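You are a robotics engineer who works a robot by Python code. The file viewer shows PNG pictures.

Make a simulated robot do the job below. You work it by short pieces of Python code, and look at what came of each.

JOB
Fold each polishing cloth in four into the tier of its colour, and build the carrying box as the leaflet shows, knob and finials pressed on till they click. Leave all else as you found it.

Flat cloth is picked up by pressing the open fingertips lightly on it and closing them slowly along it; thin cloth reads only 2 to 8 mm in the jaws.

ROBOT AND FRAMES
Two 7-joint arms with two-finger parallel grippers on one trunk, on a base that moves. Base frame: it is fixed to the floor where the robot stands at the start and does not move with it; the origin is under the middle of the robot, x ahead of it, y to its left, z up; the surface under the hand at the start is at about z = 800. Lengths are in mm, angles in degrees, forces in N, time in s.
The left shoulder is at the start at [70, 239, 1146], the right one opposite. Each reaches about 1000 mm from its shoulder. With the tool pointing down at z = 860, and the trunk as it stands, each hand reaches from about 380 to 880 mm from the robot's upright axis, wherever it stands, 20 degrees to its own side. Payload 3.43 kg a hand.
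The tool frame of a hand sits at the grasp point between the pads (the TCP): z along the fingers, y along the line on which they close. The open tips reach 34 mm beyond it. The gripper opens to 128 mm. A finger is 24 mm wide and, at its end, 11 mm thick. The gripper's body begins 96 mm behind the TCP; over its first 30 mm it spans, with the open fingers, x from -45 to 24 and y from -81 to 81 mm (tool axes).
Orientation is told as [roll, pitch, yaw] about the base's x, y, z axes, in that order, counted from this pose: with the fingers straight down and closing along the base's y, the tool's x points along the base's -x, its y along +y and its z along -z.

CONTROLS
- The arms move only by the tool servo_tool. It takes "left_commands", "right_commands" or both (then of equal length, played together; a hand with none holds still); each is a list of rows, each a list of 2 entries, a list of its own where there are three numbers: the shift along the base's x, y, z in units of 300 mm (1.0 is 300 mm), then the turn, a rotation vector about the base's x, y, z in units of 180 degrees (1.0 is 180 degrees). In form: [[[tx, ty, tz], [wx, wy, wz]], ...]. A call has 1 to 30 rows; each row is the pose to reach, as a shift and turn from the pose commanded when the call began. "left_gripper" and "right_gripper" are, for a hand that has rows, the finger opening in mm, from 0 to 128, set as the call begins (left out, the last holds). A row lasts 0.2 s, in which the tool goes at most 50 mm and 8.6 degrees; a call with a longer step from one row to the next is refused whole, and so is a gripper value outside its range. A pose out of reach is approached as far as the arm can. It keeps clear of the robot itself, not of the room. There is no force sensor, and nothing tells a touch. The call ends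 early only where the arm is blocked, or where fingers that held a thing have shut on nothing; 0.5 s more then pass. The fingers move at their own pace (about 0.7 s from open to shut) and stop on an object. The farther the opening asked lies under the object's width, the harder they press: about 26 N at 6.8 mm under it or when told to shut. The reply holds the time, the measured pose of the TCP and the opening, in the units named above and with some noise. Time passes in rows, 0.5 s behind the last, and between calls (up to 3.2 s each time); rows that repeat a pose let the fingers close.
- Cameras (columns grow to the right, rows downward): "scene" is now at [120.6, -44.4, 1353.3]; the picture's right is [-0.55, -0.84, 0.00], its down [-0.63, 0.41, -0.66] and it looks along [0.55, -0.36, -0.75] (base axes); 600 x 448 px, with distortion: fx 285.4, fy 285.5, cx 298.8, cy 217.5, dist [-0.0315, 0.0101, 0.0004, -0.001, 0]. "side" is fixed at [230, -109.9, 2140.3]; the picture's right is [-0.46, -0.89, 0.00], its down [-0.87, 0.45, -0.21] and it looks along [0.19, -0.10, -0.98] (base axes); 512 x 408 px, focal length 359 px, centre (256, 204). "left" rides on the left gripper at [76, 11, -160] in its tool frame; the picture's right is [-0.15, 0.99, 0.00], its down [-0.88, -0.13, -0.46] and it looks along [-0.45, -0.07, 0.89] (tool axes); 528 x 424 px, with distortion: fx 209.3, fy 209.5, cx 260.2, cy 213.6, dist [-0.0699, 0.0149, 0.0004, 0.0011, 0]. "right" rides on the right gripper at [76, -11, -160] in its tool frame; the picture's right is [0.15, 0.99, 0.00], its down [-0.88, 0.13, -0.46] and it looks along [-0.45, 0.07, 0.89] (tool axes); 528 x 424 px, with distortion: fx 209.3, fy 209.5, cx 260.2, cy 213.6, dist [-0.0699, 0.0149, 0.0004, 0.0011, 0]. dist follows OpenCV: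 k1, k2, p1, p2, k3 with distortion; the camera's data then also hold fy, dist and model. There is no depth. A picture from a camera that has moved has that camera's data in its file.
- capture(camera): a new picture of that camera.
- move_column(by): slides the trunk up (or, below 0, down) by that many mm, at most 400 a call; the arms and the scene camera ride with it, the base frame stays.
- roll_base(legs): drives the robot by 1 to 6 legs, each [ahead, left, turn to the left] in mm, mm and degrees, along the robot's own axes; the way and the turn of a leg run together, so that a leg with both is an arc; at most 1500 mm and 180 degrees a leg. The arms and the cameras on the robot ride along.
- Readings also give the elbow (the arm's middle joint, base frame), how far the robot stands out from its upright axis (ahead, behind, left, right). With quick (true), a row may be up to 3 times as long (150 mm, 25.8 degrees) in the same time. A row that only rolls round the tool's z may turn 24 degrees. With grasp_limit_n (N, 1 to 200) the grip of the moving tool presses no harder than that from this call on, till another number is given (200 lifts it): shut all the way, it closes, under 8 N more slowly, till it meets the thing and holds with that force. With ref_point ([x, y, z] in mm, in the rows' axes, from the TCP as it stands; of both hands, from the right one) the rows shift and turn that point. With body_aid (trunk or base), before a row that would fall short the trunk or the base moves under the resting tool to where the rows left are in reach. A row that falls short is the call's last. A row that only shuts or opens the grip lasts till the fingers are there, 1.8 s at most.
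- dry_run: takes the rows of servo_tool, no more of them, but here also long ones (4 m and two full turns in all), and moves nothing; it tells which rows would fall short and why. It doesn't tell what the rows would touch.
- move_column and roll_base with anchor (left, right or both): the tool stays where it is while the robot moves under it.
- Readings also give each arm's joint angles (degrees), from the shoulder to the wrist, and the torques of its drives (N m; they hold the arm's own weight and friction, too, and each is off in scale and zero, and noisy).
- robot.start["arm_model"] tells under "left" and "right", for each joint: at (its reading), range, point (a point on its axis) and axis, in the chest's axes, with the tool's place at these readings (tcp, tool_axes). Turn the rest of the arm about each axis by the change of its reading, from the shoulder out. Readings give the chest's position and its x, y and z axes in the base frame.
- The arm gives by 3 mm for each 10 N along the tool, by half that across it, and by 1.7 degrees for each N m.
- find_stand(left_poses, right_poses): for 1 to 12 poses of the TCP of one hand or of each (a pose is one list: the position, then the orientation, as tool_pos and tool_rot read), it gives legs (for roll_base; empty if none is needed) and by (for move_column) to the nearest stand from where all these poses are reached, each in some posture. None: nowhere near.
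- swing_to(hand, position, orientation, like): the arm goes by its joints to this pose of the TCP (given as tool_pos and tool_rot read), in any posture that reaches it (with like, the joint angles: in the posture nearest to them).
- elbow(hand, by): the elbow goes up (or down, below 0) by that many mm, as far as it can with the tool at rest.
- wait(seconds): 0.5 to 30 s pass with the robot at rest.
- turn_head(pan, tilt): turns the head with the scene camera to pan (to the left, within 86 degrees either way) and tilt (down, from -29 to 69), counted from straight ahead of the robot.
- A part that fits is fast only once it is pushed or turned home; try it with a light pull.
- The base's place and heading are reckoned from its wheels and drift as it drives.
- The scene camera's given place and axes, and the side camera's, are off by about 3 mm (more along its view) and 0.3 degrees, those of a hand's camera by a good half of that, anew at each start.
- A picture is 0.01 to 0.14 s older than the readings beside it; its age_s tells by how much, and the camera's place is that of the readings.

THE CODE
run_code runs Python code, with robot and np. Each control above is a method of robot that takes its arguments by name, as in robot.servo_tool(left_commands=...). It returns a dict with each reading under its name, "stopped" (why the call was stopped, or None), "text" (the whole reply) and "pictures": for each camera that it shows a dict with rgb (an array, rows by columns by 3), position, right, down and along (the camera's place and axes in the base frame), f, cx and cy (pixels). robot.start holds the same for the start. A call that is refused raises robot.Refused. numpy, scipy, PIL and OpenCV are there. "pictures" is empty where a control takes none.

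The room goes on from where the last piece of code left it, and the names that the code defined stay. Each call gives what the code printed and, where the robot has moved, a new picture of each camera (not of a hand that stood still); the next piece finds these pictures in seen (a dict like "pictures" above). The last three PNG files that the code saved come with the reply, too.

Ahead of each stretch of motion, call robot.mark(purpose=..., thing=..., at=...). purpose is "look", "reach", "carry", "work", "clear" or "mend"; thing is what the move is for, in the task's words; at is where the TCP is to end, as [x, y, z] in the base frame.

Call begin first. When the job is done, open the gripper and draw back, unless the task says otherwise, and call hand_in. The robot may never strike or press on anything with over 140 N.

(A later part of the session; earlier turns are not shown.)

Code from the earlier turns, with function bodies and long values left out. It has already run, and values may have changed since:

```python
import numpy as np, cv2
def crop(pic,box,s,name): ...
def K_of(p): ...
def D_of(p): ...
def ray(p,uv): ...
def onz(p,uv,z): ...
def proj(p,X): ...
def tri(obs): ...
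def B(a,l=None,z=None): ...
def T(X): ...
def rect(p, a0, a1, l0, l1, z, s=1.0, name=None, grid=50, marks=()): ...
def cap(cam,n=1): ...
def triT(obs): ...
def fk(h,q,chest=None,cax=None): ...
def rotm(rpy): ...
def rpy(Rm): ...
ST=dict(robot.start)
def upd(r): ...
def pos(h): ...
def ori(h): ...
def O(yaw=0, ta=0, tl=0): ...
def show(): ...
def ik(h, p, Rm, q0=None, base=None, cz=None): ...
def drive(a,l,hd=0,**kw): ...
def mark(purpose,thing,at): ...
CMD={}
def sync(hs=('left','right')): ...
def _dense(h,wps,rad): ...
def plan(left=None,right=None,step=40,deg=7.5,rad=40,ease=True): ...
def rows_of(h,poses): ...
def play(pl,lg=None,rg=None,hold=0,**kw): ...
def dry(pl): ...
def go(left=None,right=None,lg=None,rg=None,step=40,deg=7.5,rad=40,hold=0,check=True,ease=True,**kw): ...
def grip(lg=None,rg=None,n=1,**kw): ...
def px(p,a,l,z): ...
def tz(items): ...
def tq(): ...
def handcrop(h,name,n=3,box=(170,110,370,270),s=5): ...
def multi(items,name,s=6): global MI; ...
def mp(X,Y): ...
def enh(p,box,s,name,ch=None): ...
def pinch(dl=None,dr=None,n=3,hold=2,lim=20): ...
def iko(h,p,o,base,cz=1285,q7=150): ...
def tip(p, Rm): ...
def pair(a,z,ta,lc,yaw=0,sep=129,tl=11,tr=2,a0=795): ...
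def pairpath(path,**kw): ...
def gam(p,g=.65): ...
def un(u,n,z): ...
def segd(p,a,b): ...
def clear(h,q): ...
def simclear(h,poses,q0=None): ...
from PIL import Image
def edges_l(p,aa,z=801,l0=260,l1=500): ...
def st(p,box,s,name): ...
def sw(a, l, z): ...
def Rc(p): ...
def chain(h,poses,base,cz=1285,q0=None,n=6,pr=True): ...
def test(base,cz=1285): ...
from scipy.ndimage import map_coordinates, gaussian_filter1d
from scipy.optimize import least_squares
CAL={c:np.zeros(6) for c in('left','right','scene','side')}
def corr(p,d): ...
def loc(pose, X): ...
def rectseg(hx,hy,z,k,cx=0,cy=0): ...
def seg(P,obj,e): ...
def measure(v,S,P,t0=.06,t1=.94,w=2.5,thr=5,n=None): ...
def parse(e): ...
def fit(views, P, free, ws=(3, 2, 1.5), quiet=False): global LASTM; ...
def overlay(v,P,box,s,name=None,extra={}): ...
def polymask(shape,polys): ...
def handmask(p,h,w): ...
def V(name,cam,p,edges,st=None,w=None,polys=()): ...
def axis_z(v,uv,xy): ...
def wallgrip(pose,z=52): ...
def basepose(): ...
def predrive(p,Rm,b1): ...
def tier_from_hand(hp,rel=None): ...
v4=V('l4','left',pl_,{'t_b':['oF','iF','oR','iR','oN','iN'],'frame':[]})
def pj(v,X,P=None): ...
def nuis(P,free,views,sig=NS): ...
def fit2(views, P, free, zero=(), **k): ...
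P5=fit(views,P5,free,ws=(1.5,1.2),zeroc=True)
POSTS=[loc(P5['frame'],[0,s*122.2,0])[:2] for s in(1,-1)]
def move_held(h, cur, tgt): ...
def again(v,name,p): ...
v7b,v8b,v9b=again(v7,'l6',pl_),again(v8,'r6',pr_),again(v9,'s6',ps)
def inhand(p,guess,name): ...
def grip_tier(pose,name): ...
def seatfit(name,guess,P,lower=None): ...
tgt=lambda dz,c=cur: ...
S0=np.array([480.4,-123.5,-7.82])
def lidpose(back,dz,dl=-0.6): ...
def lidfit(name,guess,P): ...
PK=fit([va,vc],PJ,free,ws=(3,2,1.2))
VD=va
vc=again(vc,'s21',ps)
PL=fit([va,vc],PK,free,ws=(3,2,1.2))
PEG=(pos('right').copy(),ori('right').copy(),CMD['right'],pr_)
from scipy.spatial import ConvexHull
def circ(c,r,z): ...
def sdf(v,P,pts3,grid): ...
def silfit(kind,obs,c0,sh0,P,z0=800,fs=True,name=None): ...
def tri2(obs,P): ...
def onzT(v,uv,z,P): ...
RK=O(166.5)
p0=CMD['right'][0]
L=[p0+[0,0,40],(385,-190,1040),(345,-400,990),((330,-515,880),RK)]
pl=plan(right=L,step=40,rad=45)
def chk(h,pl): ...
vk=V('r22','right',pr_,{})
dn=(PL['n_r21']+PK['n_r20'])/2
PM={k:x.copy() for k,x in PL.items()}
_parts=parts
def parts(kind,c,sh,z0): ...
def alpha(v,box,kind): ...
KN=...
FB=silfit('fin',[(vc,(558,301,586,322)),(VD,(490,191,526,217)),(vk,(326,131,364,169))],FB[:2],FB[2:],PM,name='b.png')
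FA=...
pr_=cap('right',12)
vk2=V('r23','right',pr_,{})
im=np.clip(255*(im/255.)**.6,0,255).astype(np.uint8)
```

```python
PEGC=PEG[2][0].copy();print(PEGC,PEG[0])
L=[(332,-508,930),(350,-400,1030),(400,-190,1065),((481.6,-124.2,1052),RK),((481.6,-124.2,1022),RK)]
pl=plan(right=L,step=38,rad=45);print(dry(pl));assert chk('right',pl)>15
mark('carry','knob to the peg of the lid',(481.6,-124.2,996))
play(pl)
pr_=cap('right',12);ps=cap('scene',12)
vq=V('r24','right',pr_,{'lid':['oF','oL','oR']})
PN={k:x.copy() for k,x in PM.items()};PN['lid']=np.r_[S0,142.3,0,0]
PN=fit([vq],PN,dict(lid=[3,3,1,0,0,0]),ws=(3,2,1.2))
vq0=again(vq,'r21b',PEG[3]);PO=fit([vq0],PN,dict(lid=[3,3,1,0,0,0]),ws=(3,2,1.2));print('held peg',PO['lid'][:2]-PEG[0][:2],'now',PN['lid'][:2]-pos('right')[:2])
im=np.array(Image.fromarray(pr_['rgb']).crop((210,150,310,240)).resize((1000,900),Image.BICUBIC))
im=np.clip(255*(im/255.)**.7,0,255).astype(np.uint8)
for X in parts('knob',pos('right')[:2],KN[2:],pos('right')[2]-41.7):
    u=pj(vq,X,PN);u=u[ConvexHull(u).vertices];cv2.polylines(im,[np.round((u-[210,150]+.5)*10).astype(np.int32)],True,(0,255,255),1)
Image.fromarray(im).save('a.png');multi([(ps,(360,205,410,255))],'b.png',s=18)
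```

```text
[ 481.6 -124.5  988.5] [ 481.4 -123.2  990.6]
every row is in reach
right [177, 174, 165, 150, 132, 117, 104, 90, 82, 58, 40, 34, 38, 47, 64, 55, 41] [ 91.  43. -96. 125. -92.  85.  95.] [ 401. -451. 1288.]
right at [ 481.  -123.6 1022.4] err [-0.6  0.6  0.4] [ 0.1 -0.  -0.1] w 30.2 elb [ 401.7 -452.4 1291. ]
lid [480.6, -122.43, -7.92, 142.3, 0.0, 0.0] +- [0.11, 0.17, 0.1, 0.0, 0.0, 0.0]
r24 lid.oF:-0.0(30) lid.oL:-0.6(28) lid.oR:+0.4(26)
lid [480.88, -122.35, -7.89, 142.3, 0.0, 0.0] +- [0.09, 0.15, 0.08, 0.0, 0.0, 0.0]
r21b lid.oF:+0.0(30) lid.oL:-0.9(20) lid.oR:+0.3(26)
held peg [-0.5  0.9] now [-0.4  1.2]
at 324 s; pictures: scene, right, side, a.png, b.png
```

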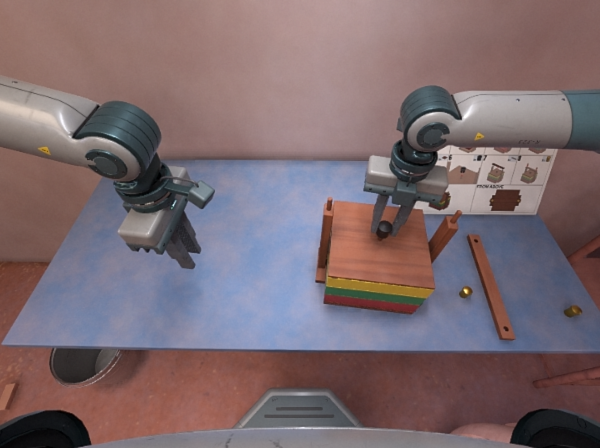

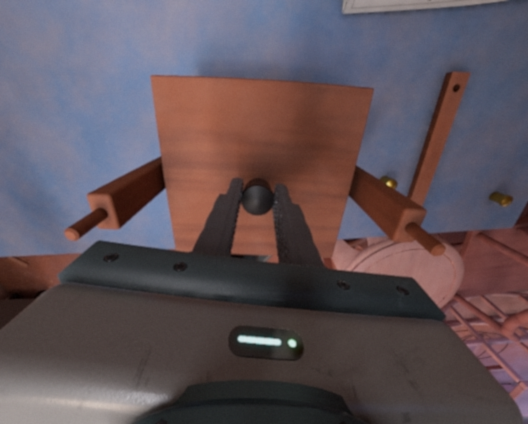

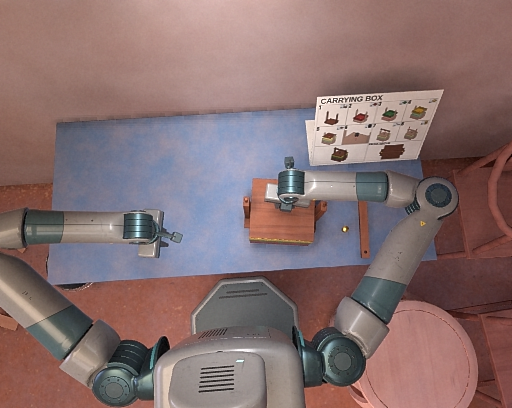

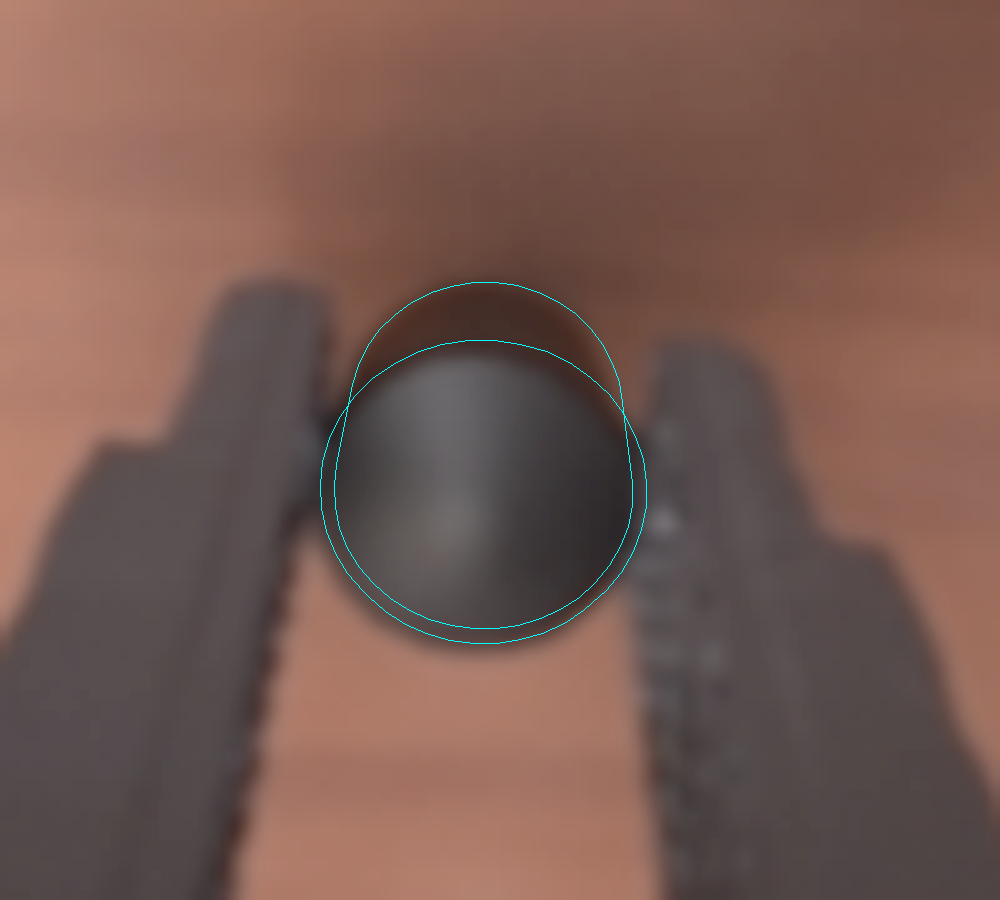

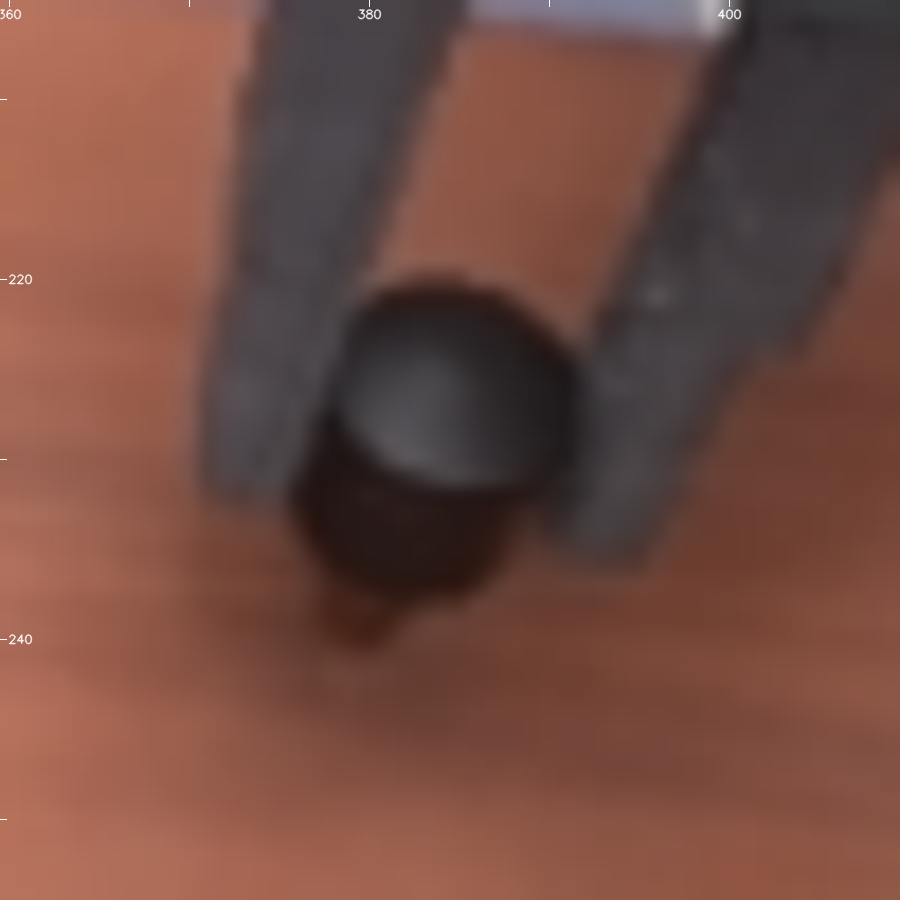

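```python
mark('work','knob: press on till it clicks',(481.6,-124,992))
KP=np.array([481.7,-124.0])
go(right=[np.r_[KP,1006]],step=5);tq()
if pos('right')[2]<1007.5:
    go(right=[np.r_[KP,993]],step=4);tq()
pr_=cap('right',8);ps=cap('scene',8)
multi([(pr_,(225,165,295,230)),(ps,(360,210,410,260))],'b.png',s=12)
```

```text
right at [ 481.3 -123.1 1006.8] err [-0.4  0.9  0.8] [ 0.1 -0.  -0.1] w 30.2 elb [ 402.6 -452.  1281. ]
tq L [20.67, -4.63, 7.24, -0.34, 0.06, -0.05, -0.15] R [17.67, -0.64, 9.14, 0.17, -0.19, -0.02, 0.03]
right at [ 481.3 -122.9  998.6] err [-0.4  1.1  5.6] [-0.1  0.  -0. ] w 30.2 elb [ 404.1 -450.2 1279. ]
tq L [20.22, -5.05, 7.08, -0.55, -0.04, -0.17, -0.19] R [14.02, -1.56, 5.65, -0.7, -0.42, -0.24, -0.02]
at 326 s; pictures: scene, right, side, b.png
```

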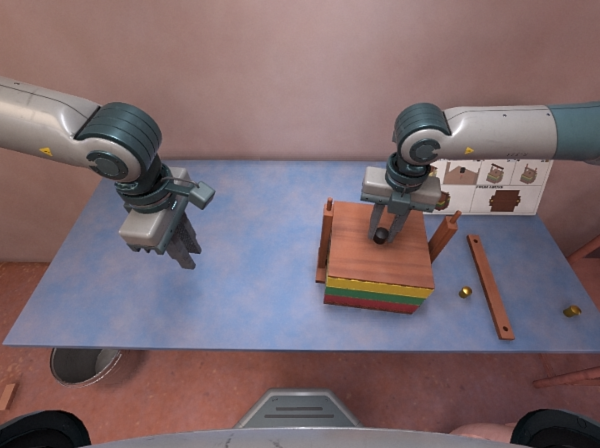

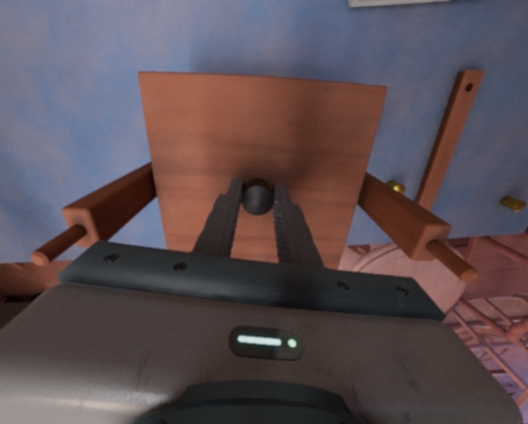

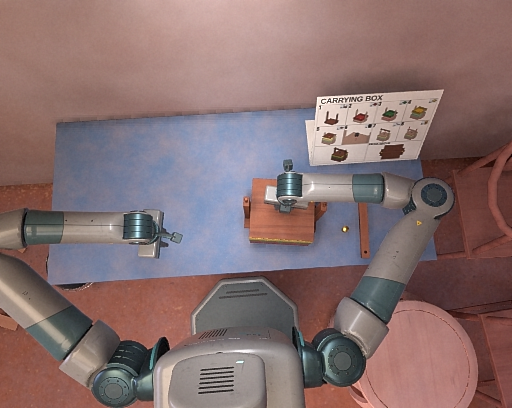

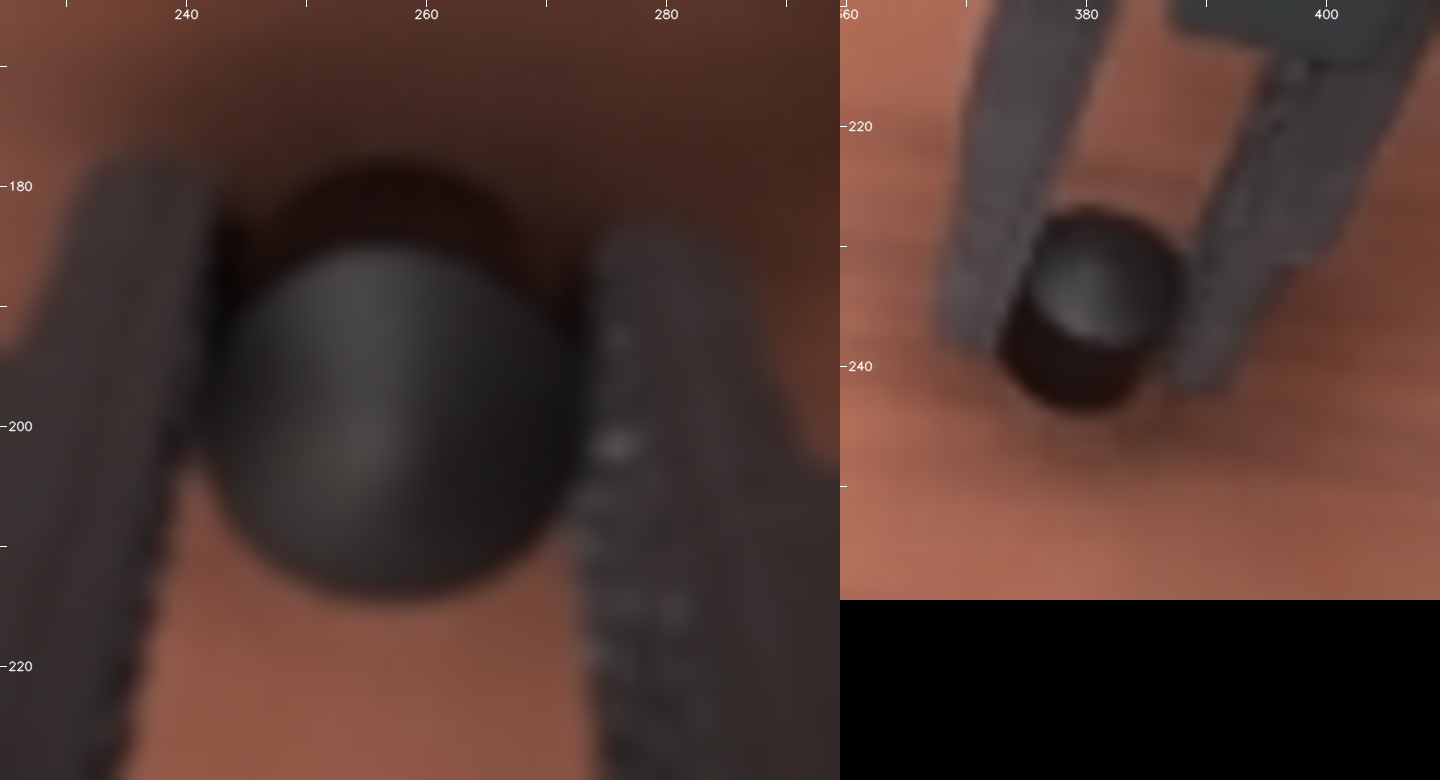

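```python
def knobshift(p,ref,box=(242,186,274,218)):
    x0,y0,x1,y1=box;g=lambda q:q['rgb'][y0:y1,x0:x1].astype(np.float32)
    out=[]
    for q in(p,ref):
        col=q['rgb'][205:222,253:262,0].astype(float).mean(1);d=np.gradient(col);k=np.argmax(d);w=np.clip(d[max(k-2,0):k+3],0,None);out.append(205+(np.arange(max(k-2,0),max(k-2,0)+len(w))*w).sum()/w.sum())
    return out
ref=vq['p']
go(right=[np.r_[KP,987]],step=4);tq()
pr_=cap('right',8);print(knobshift(pr_,ref))
```

```text
right at [ 481.2 -123.2  995.8] err [-0.5  0.8  8.8] [-0.  -0.1 -0.1] w 30.5 elb [ 403.1 -450.6 1276. ]
tq L [20.58, -4.97, 7.44, -0.55, 0.13, -0.06, -0.19] R [10.93, -0.91, 3.16, -1.48, -0.63, -0.75, -0.02]
[np.float64(215.80675049636002), np.float64(214.78742348358375)]
at 327 s; pictures: scene, side
```

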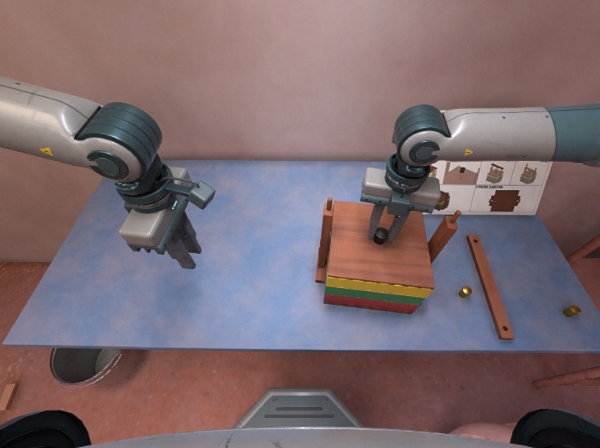

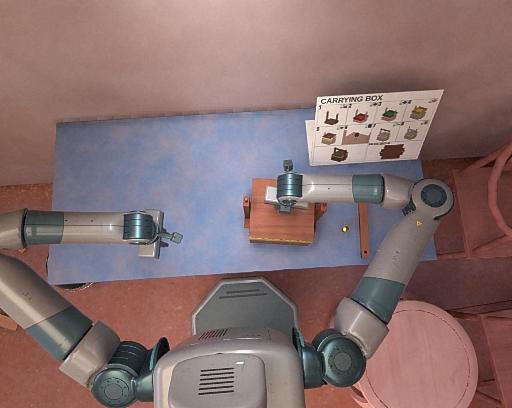

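```python
ps_a=ps;ps=cap('scene',16);pr_=cap('right',12)
multi([(ps_a,(365,218,397,252)),(ps,(365,218,397,252))],'b.png',s=22)
def shift(a,b,box,mask=None):
    x0,y0,x1,y1=box;A=a['rgb'][y0:y1,x0:x1].astype(float);Y,X=np.mgrid[y0:y1,x0:x1]
    Bc=[cv2.GaussianBlur(b['rgb'][...,c].astype(np.float32),(0,0),.01) for c in range(3)]
    def r(d):
        S=np.stack([map_coordinates(Bc[c],[Y+d[1],X+d[0]],order=3) for c in range(3)],-1);return (S*d[2]-A).ravel()
    return least_squares(r,[0,0,1.],diff_step=None,x_scale=[1,1,.1]).x
def shift(a,b,box):
    x0,y0,x1,y1=box;A=a['rgb'][y0:y1,x0:x1].astype(float);Y,X=np.mgrid[y0:y1,x0:x1];m=8
    Bc=b['rgb'][y0-m:y1+m,x0-m:x1+m].astype(float)
    def r(d):
        S=np.stack([map_coordinates(Bc[...,c],[Y-y0+m+d[1],X-x0+m+d[0]],order=3) for c in range(3)],-1);return (S*d[2]-A).ravel()
    return np.round(least_squares(r,[.01,.01,1.],x_scale=[1,1,.1]).x[:2],2).tolist()
print('knob bottom',shift(ps_a,ps,(374,239,385,247)),'knob top',shift(ps_a,ps,(378,224,387,232)),'finger',shift(ps_a,ps,(363,222,371,241)),'lid corner',shift(ps_a,ps,(322,270,340,284)),shift(ps_a,ps,(422,280,440,295)))
print('mm per px',pj(vc,[481,-123,957],PM)-pj(vc,[481,-123,955],PM))
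```

```text
knob bottom [-0.13, 0.19] knob top [-0.11, 0.09] finger [-0.2, 0.09] lid corner [0.09, -0.33] [-0.16, -0.24]
mm per px [ 0.2 -0.5]
at 327 s; pictures: b.png
```

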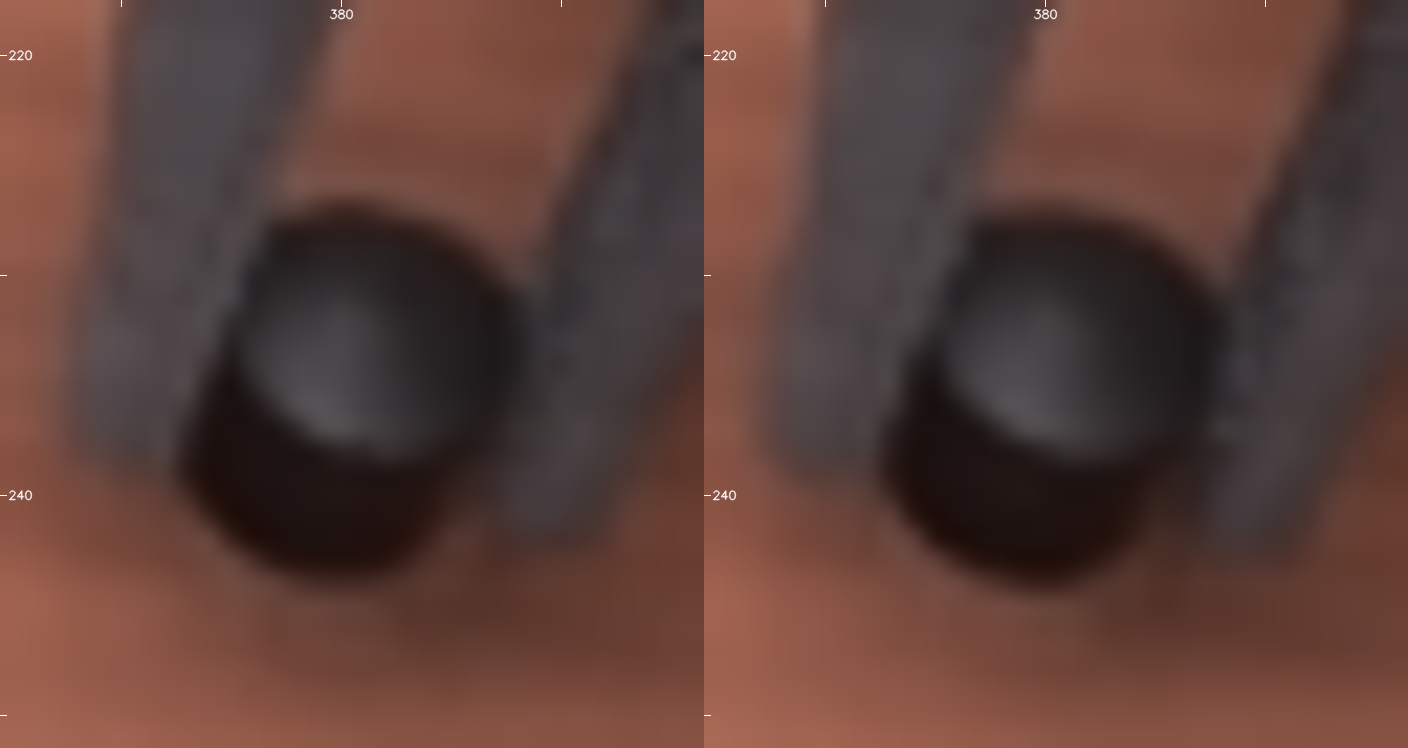

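```python
ps_b=ps;pr_b=pr_;zb=pos('right')[2]
mark('work','knob: light pull',(481.7,-124,999))
go(right=[np.r_[KP,999]],step=5);tq()
ps=cap('scene',12);pr_=cap('right',12);print(knobshift(pr_,ref))
for nm,p in(('pressed',pr_b),('pulled',pr_)):
    v=again(VD,'r25',p);v['mask']=handmask(p,'right',30);Q={k:x.copy() for k,x in PN.items()};Q['lid']=np.r_[S0,143,0,0];fr=dict(lid=[3,3,1,4,.3,.3]);nuis(Q,fr,[v],[1,1,1,.15,.15,.15]);print(nm);fit([v],Q,fr,ws=(3,2,1.2),quiet=True)
print('lid corners vs. hand camera',shift(pr_b,pr_,(130,62,150,82)),shift(pr_b,pr_,(378,76,398,96)))
Image.fromarray(np.vstack([np.array(Image.fromarray(p['rgb']).crop((315,262,445,305)).resize((1300,430),Image.BICUBIC)) for p in(ps_b,ps)])).save('b.png')
```

```text
right at [ 481.5 -123.3  997.8] err [-0.2  0.7 -1.2] [ 0.1  0.1 -0. ] w 30.2 elb [ 403.1 -450.6 1277. ]
tq L [20.66, -4.02, 7.19, -0.06, -0.02, -0.11, -0.12] R [19.46, 0.09, 10.77, 0.18, -0.26, 0.03, 0.03]
[np.float64(215.8503937007874), np.float64(214.78742348358375)]
pressed
lid [480.89, -122.37, -7.99, 141.08, -0.02, 0.09] +- [0.18, 0.27, 0.09, 0.21, 0.29, 0.19]
pulled
lid [481.04, -122.74, -7.94, 143.37, -0.03, 0.2] +- [0.17, 0.27, 0.1, 0.21, 0.29, 0.19]
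lid corners vs. hand camera [-0.24, -0.02] [0.23, -0.18]
at 329 s; pictures: scene, side, b.png
```

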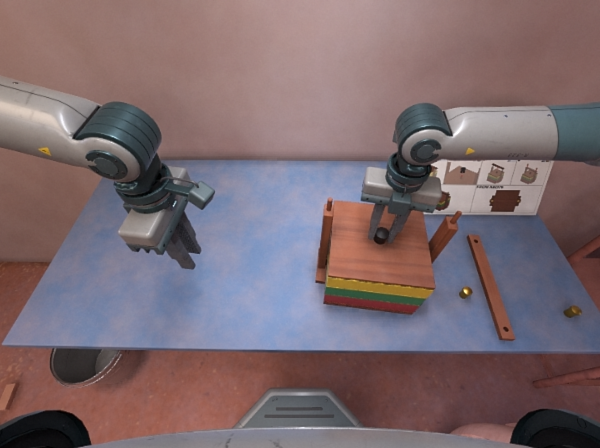

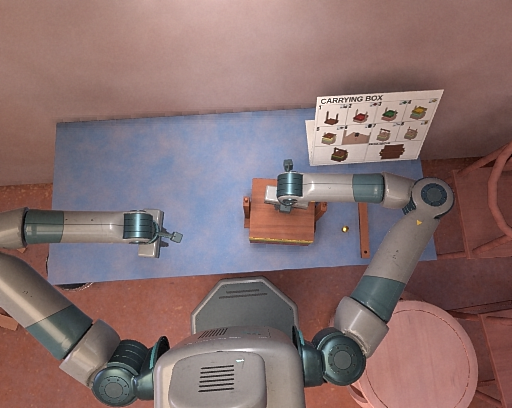

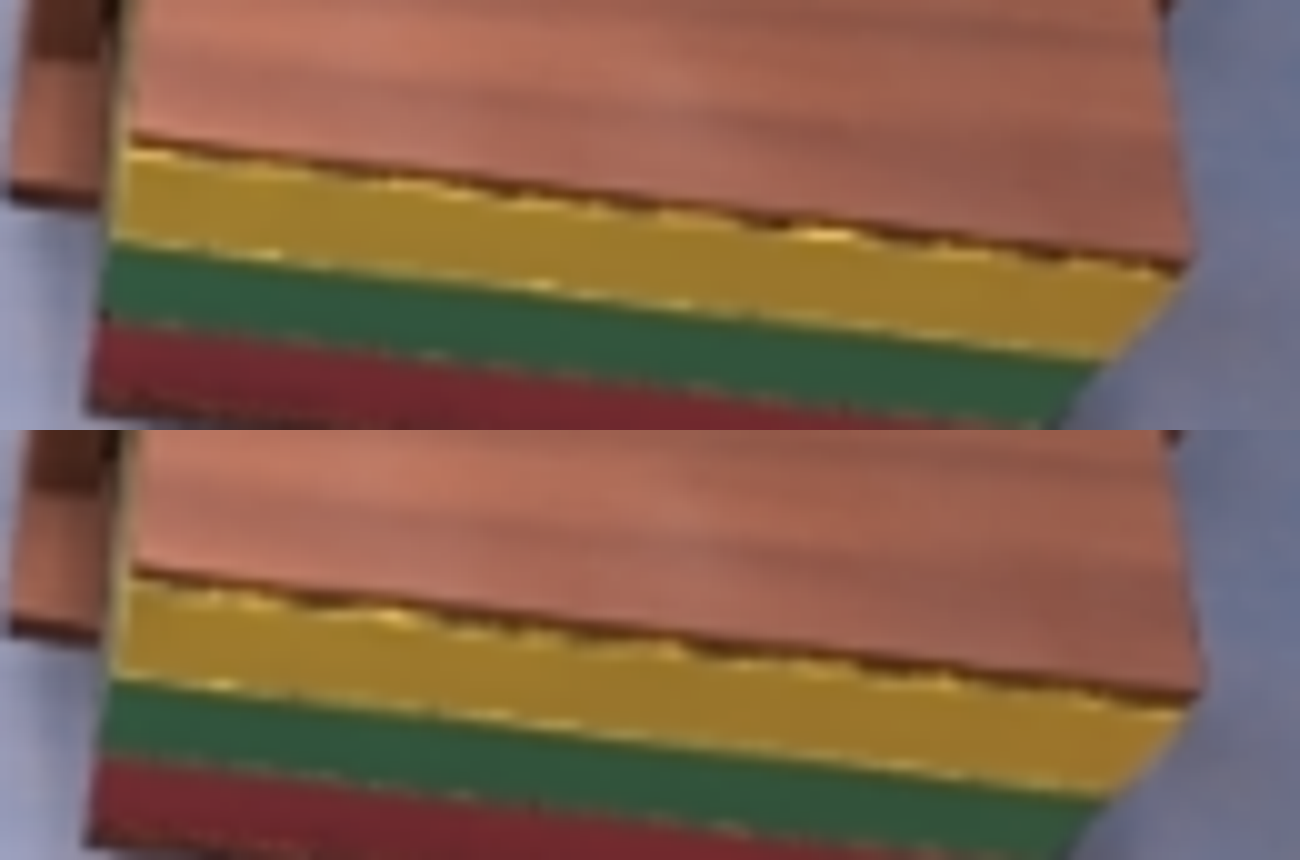

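```python
mark('work','knob: firm press with the fingertips',(481.2,-123.6,1003))
go(right=[np.r_[KP,995]],step=5)
go(right=[(481.2,-123.6,1026)],rg=38,step=16)
pr_=cap('right',8);KREL=pr_
grip(rg=0)
go(right=[(481.2,-123.6,1013)],step=7);z1=pos('right')[2];pa=cap('right',8)
go(right=[(481.2,-123.6,1002)],step=4);z2=pos('right')[2];tq();pb=cap('right',8)
print(z1,z2,'lid corners',shift(pa,pb,(140,64,160,84)),shift(pa,pb,(366,78,386,98)))
```

```text
right at [ 481.5 -123.5  995.8] err [-0.2  0.5  0.8] [ 0.1 -0.  -0. ] w 30.2 elb [ 402.2 -451.  1276. ]
right at [ 481.  -123.3 1026.1] err [-0.2  0.3  0.1] [ 0.1 -0.  -0. ] w 38.2 elb [ 401.7 -452.4 1292. ]
right at [ 480.2 -123.2 1026.4] err [-1.   0.4  0.4] [ 0.   0.1 -0. ] w 0.0 elb [ 401.7 -452.4 1292. ]
right at [ 480.5 -123.  1019.9] err [-0.7  0.6  6.9] [ 0.1 -0.1  0. ] w 0.0 elb [ 402.6 -452.  1291. ]
right at [ 480.4 -122.8 1019.8] err [-0.8  0.8 17.8] [-0.1 -0.3 -0. ] w 0.0 elb [ 403.1 -450.6 1290. ]
tq L [20.36, -5.12, 7.01, -0.45, 0.0, -0.15, -0.21] R [3.64, -3.15, -3.03, -1.37, -0.72, -1.37, 0.0]
1019.9 1019.8 lid corners [0.15, 0.24] [-0.27, 0.22]
at 332 s; pictures: scene, right, side
```

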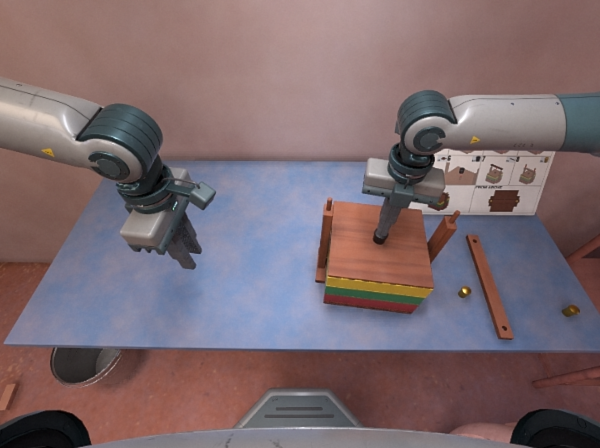

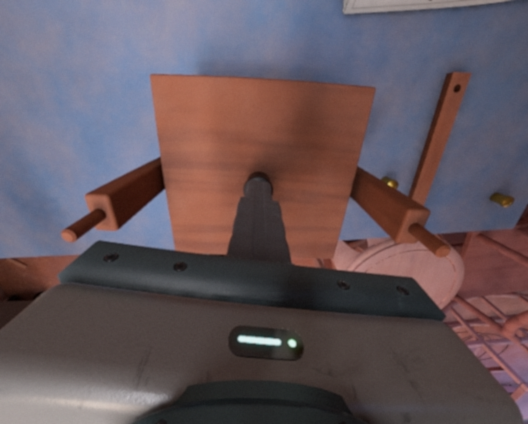

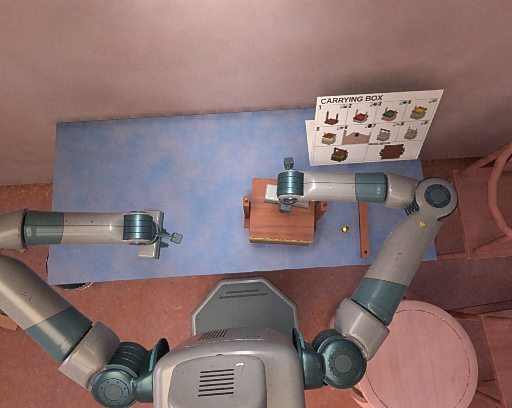

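```python
_seg=seg
def seg(P,obj,e):
    if obj.startswith('bar'):
        hx,hy,zt=P['bdim'][:3];return loc(P[obj],rectseg(hx,hy,zt if e[0]=='o' else 0,e[1]))
    return _seg(P,obj,e)
PQ={k:x.copy() for k,x in PN.items()};PQ['bar']=np.array([444.9,-435.8,-4.84]);PQ['bdim']=np.array([142.,15,13])
def holec(v,uv,r=6):
    x0,y0=int(round(uv[0]))-r,int(round(uv[1]))-r;g=v['p']['rgb'][y0:y0+2*r+1,x0:x0+2*r+1,0].astype(float)
    from scipy.ndimage import label,binary_dilation
    lo=g[r-2:r+3,r-2:r+3].min();hi=np.percentile(g,70);w=np.clip((hi-.15*(hi-lo)-g)/((hi-lo)*.6),0,1)
    lb,n=label(w>.6);sub=lb[r-2:r+3,r-2:r+3];k=np.bincount(sub[sub>0]).argmax();w=w*binary_dilation(lb==k,iterations=1)
    Y,X=np.mgrid[y0:y0+2*r+1,x0:x0+2*r+1];return np.array([(w*X).sum(),(w*Y).sum()])/w.sum(),w.sum()
b1=V('r22','right',vk['p'],{'bar':['oL','oR','oN']},w=50);b2=V('r23','right',vk2['p'],{'bar':['oL','oR','oN']},w=30)
b3=V('r24','right',vq['p'],{'bar':[('oL',.55,.97),('oR',.45,.97),('bL',.55,.97),'oF']},w=30)
b4=V('s21','scene',vc['p'],{'bar':['oL','oR','bL','oN','oF']})
fr=dict(bar=[4,4,1],bdim=[5,2,3]);nuis(PQ,fr,[b1,b2,b3,b4])
PQ=fit([b1,b2,b3,b4],PQ,fr,ws=(3,2,1.2))
zt=800+PQ['bdim'][2]
for sg,vs_ in((1,[b3,b4]),(-1,[b1,b2,b4])):
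    for v in vs_:
        u0=pj(v,loc(PQ['bar'],[sg*122.2,0,zt-800]),PQ);u,ar=holec(v,u0,8 if v in(b1,b2) else 6);xy=onzT(v,u,zt,PQ)
        J=np.array([pj(v,[xy[0]+1,xy[1],zt],PQ)-pj(v,[*xy,zt],PQ),pj(v,[xy[0],xy[1]+1,zt],PQ)-pj(v,[*xy,zt],PQ)])
        d=xy-PQ['bar'][:2];c,s=np.cos(np.radians(PQ['bar'][2])),np.sin(np.radians(PQ['bar'][2]))
        print(v['name'],sg,xy.round(2),'local',round(c*d[0]+s*d[1],2),round(-s*d[0]+c*d[1],2),'dia',round(2*np.sqrt(ar/abs(np.linalg.det(J))/np.pi),1))
overlay(b2,PQ,(90,0,230,240),4,'a.png')
multi([(vq['p'],(55,185,125,250)),(vq['p'],(390,195,460,262))],'b.png',s=11)
for sg in(1,-1):
    for z in(1039.7,1072):print(sg,z,pj(vq,loc(P5['frame'],[0,sg*122.2,z-800]),PQ).round(1))
```

```text
bar [444.54, -435.18, -5.11] +- [0.73, 0.56, 0.1]
bdim [143.46, 14.93, 12.69] +- [0.37, 0.07, 0.33]
r22 bar.oL:+0.0(21) bar.oR:+0.0(20)
r23 bar.oL:-0.0(19) bar.oR:+0.1(19) bar.oN:+0.1(5)
r24 bar.oL:+0.1(17) bar.oR:-0.1(21) bar.bL:-0.0(17) bar.oF:+0.0(4)
s21 bar.oL:-0.0(23) bar.oR:-0.0(24) bar.bL:+0.0(23) bar.oN:+0.0(3) bar.oF:+0.1(3)
r24 1 [ 565.5 -446.2] local 121.42 -0.22 dia 10.7
s21 1 [ 566.2 -446.3] local 122.18 -0.2 dia 11.0
r22 -1 [ 323.  -423.8] local -122.05 0.47 dia 10.8
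r23 -1 [ 323.4 -424. ] local -121.69 0.35 dia 10.9
s21 -1 [ 322.7 -424.7] local -122.27 -0.45 dia 11.2
1 1039.7 [102.9 211.7]
1 1072 [ 71.2 234. ]
-1 1039.7 [408.3 225. ]
-1 1072 [437.2 249.2]
at 332 s; pictures: a.png, b.png
```

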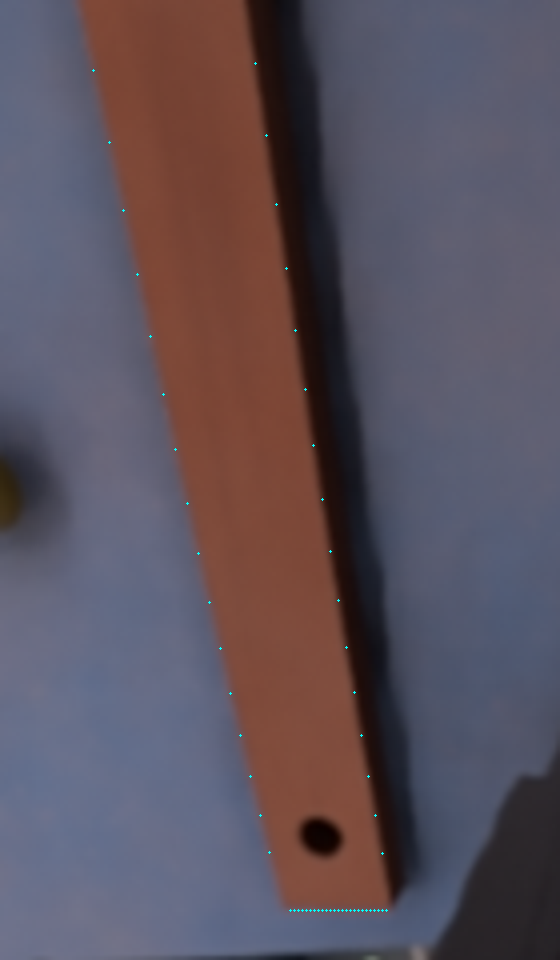

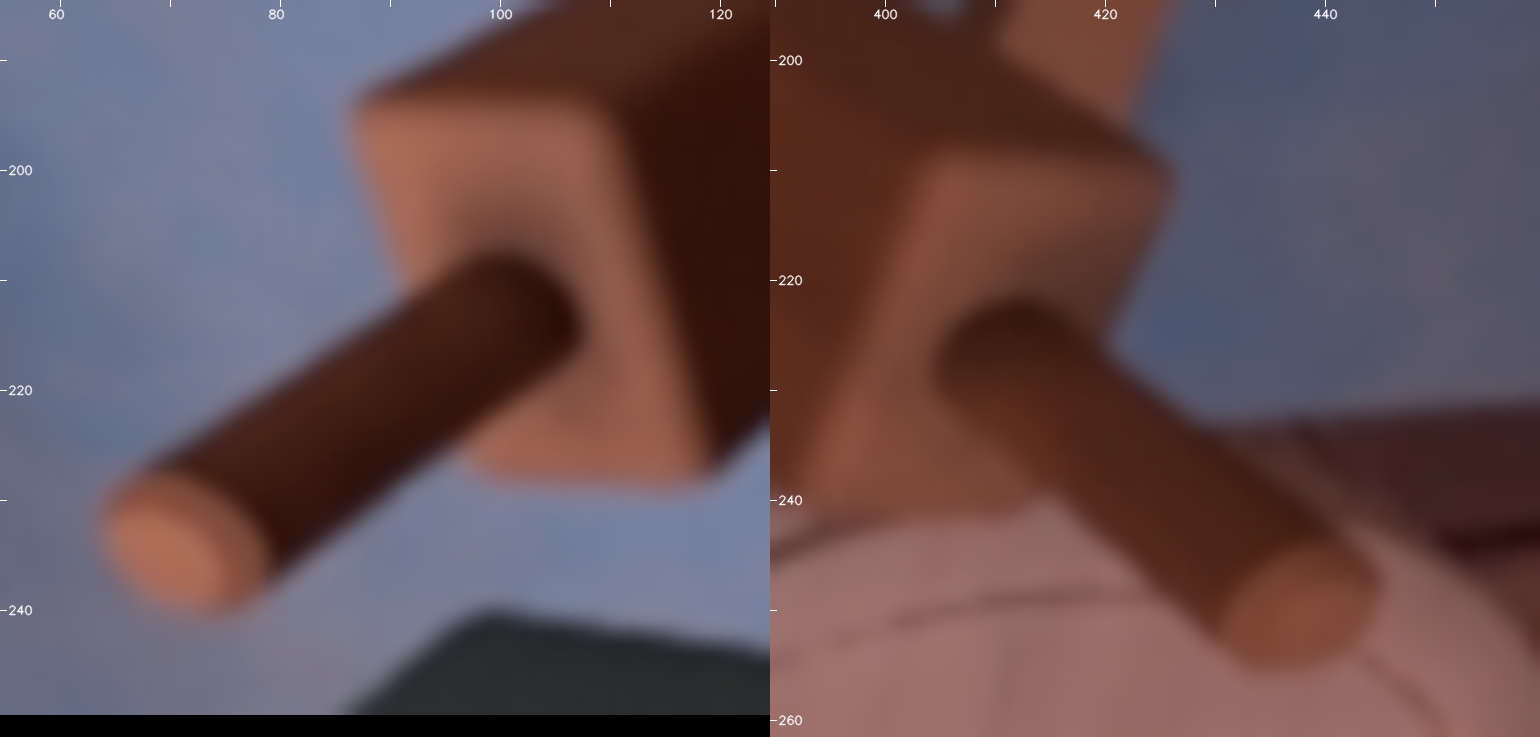

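```python
BAR=PQ['bar'].copy();RB=O(180+BAR[2]);gb=np.array([BAR[0]+.3,BAR[1]-.7,836.5])
L=[(478,-125,1050),(395,-200,1055),((420,-390,990),RB),(gb+[0,0,45],RB),gb+[0,0,30]]
pl=plan(right=L,step=38,rad=45);print(dry(pl));assert chk('right',pl)>15
mark('reach','bar',gb)
play(pl,rg=46)
pr_=cap('right',8);v=V('r26','right',pr_,{'bar':['oL','oR','oF']});Q=fit([v],PQ,dict(bar=[3,3,1]),ws=(3,2,1.2))
assert np.abs(Q['bar']-BAR).max()<3
gb[:2]=Q['bar'][:2]+(CMD['right'][0]-pos('right'))[:2];RB=O(180+Q['bar'][2])
go(right=[(gb,RB)],step=14);grip(rg=0,n=1)
pr_=cap('right',12);vb0=V('r27','right',pr_,{'bar':['oL','oR','oF']});QB=fit([vb0],Q,dict(bar=[3,3,1]),ws=(3,2,1.2))
BH=(pos('right').copy(),ori('right').copy(),CMD['right'])
u,ar=holec(vb0,pj(vb0,loc(QB['bar'],[122,0,12.7]),QB),9);HOLE_UV=u;print(u,onzT(vb0,u,812.7,QB),loc(QB['bar'],[122,0,0]))
overlay(vb0,QB,(200,0,320,260),4,'a.png')
```

```text
every row is in reach
right [41, 65, 48, 37, 28, 22, 31, 35, 35, 42, 50, 52, 65, 64] [  79.   77. -108.  111. -103.   65.   42.] [ 185. -591. 1253.]
right at [ 444.2 -435.6  866.6] err [-0.7  0.3  0.1] [ 0.   0.  -0.2] w 46.0 elb [ 181.3 -594.4 1251. ]
bar [444.67, -435.1, -5.12] +- [0.08, 0.11, 0.08]
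r26 bar.oL:-0.0(25) bar.oR:+0.0(25) bar.oF:+0.0(8)
right at [ 445.  -434.8  836.8] err [-0.3  0.6  0.3] [ 0.   0.  -0.2] w 46.0 elb [ 192.7 -590.5 1241. ]
right at [ 445.  -434.3  836.5] err [-0.3  1.   0. ] [ 0.   0.  -0.2] w 29.2 elb [ 192.7 -590.5 1241. ]
bar [444.64, -433.85, -5.12] +- [0.07, 0.13, 0.09]
r27 bar.oL:+0.0(13) bar.oR:-0.0(18) bar.oF:+0.0(6)
[281.1  42.7] [ 566.  -444.4] [ 566.2 -444.7  800. ]
at 338 s; pictures: scene, right, side, a.png
```

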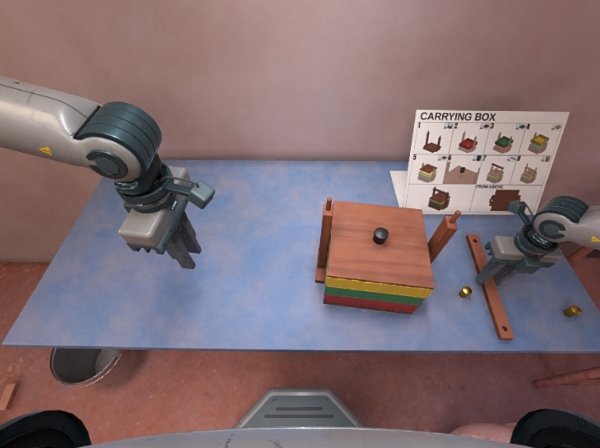

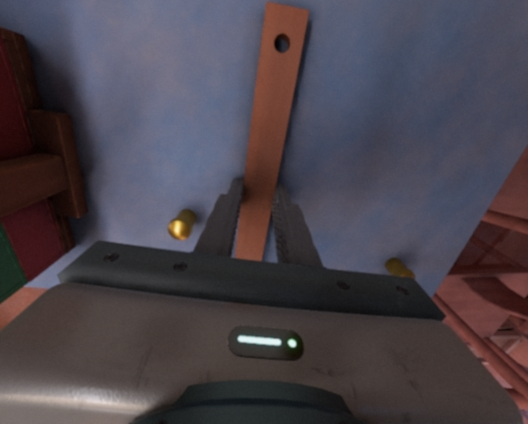

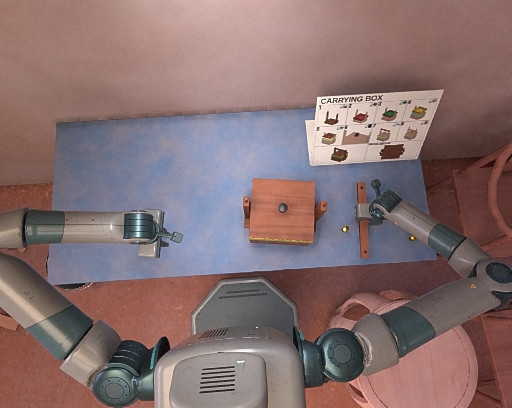

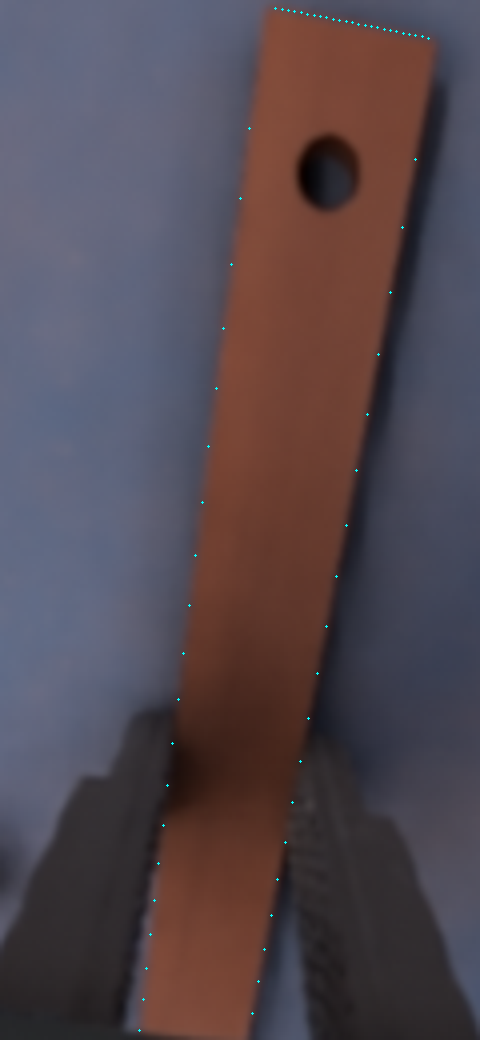

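```python
F=P5['frame'];YB=180+F[2]+90;RB2=O(YB);tb=np.array([F[0]+.3,F[1]-.9,1116.5])
L=[((445,-438,930),O(185)),((450,-420,1130),O(235)),((474,-200,1145),O(YB-2)),(tb+[0,0,22],RB2),(tb,RB2)]
pl=plan(right=L,step=36,deg=7.5,rad=45);print(dry(pl));chk('right',pl)
def barclear(pl):
    out=[]
    for p_,R__ in pl['right']:
        c=p_+R__[:,2]*30;ax=R__[:,0];out.append(round(min(segd(np.r_[P_,z],c-ax*130,c+ax*130)-r_-16 for P_ in POSTS for z,r_ in[(1068,5),(1050,5),(1025,17),(990,17),(950,17),(900,17)])))
    return out
print(barclear(pl))
assert min(barclear(pl)[:-3])>15
mark('carry','bar onto the dowels',tb-[0,0,40])
play(pl)
pr_=cap('right',12);ps=cap('scene',12)
QC={k:x.copy() for k,x in QB.items()};QC['bar']=np.r_[F[:2],F[2]+90,280,0,0]
va=V('r28','right',pr_,{'bar':['oL','oR','oF'],'lid':['oL','oF','oN'],'frame':['slF','slN']})
vc=V('s28','scene',ps,{'bar':['oL','oR','bL','oF','oN'],'lid':['oL','oN','oR'],'frame':['bN','plFL','slN','slL','srN',('prNR',.7,.97)]})
overlay(va,QC,(100,0,440,280),3.5,'a.png');overlay(vc,QC,(300,150,500,330),6,'c.png')
```

```text
every row is in reach
right [65, 68, 72, 82, 91, 107, 126, 141, 142, 130, 99, 66, 37, 16, 18, 39, 68, 94, 91] [100.  43. -91. 124. -80.  91.  -1.] [ 396. -452. 1341.]
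[172, 162, 156, 150, 138, 124, 109, 93, 82, 62, 43, 30, 23, 22, 24, 25, 22, 14, -2]
right at [ 481.  -123.7 1117.5] err [0.  1.5 1. ] [-0.2  0.3  0. ] w 29.2 elb [ 397.8 -450.8 1344. ]
at 342 s; pictures: scene, right, side, a.png, c.png
```

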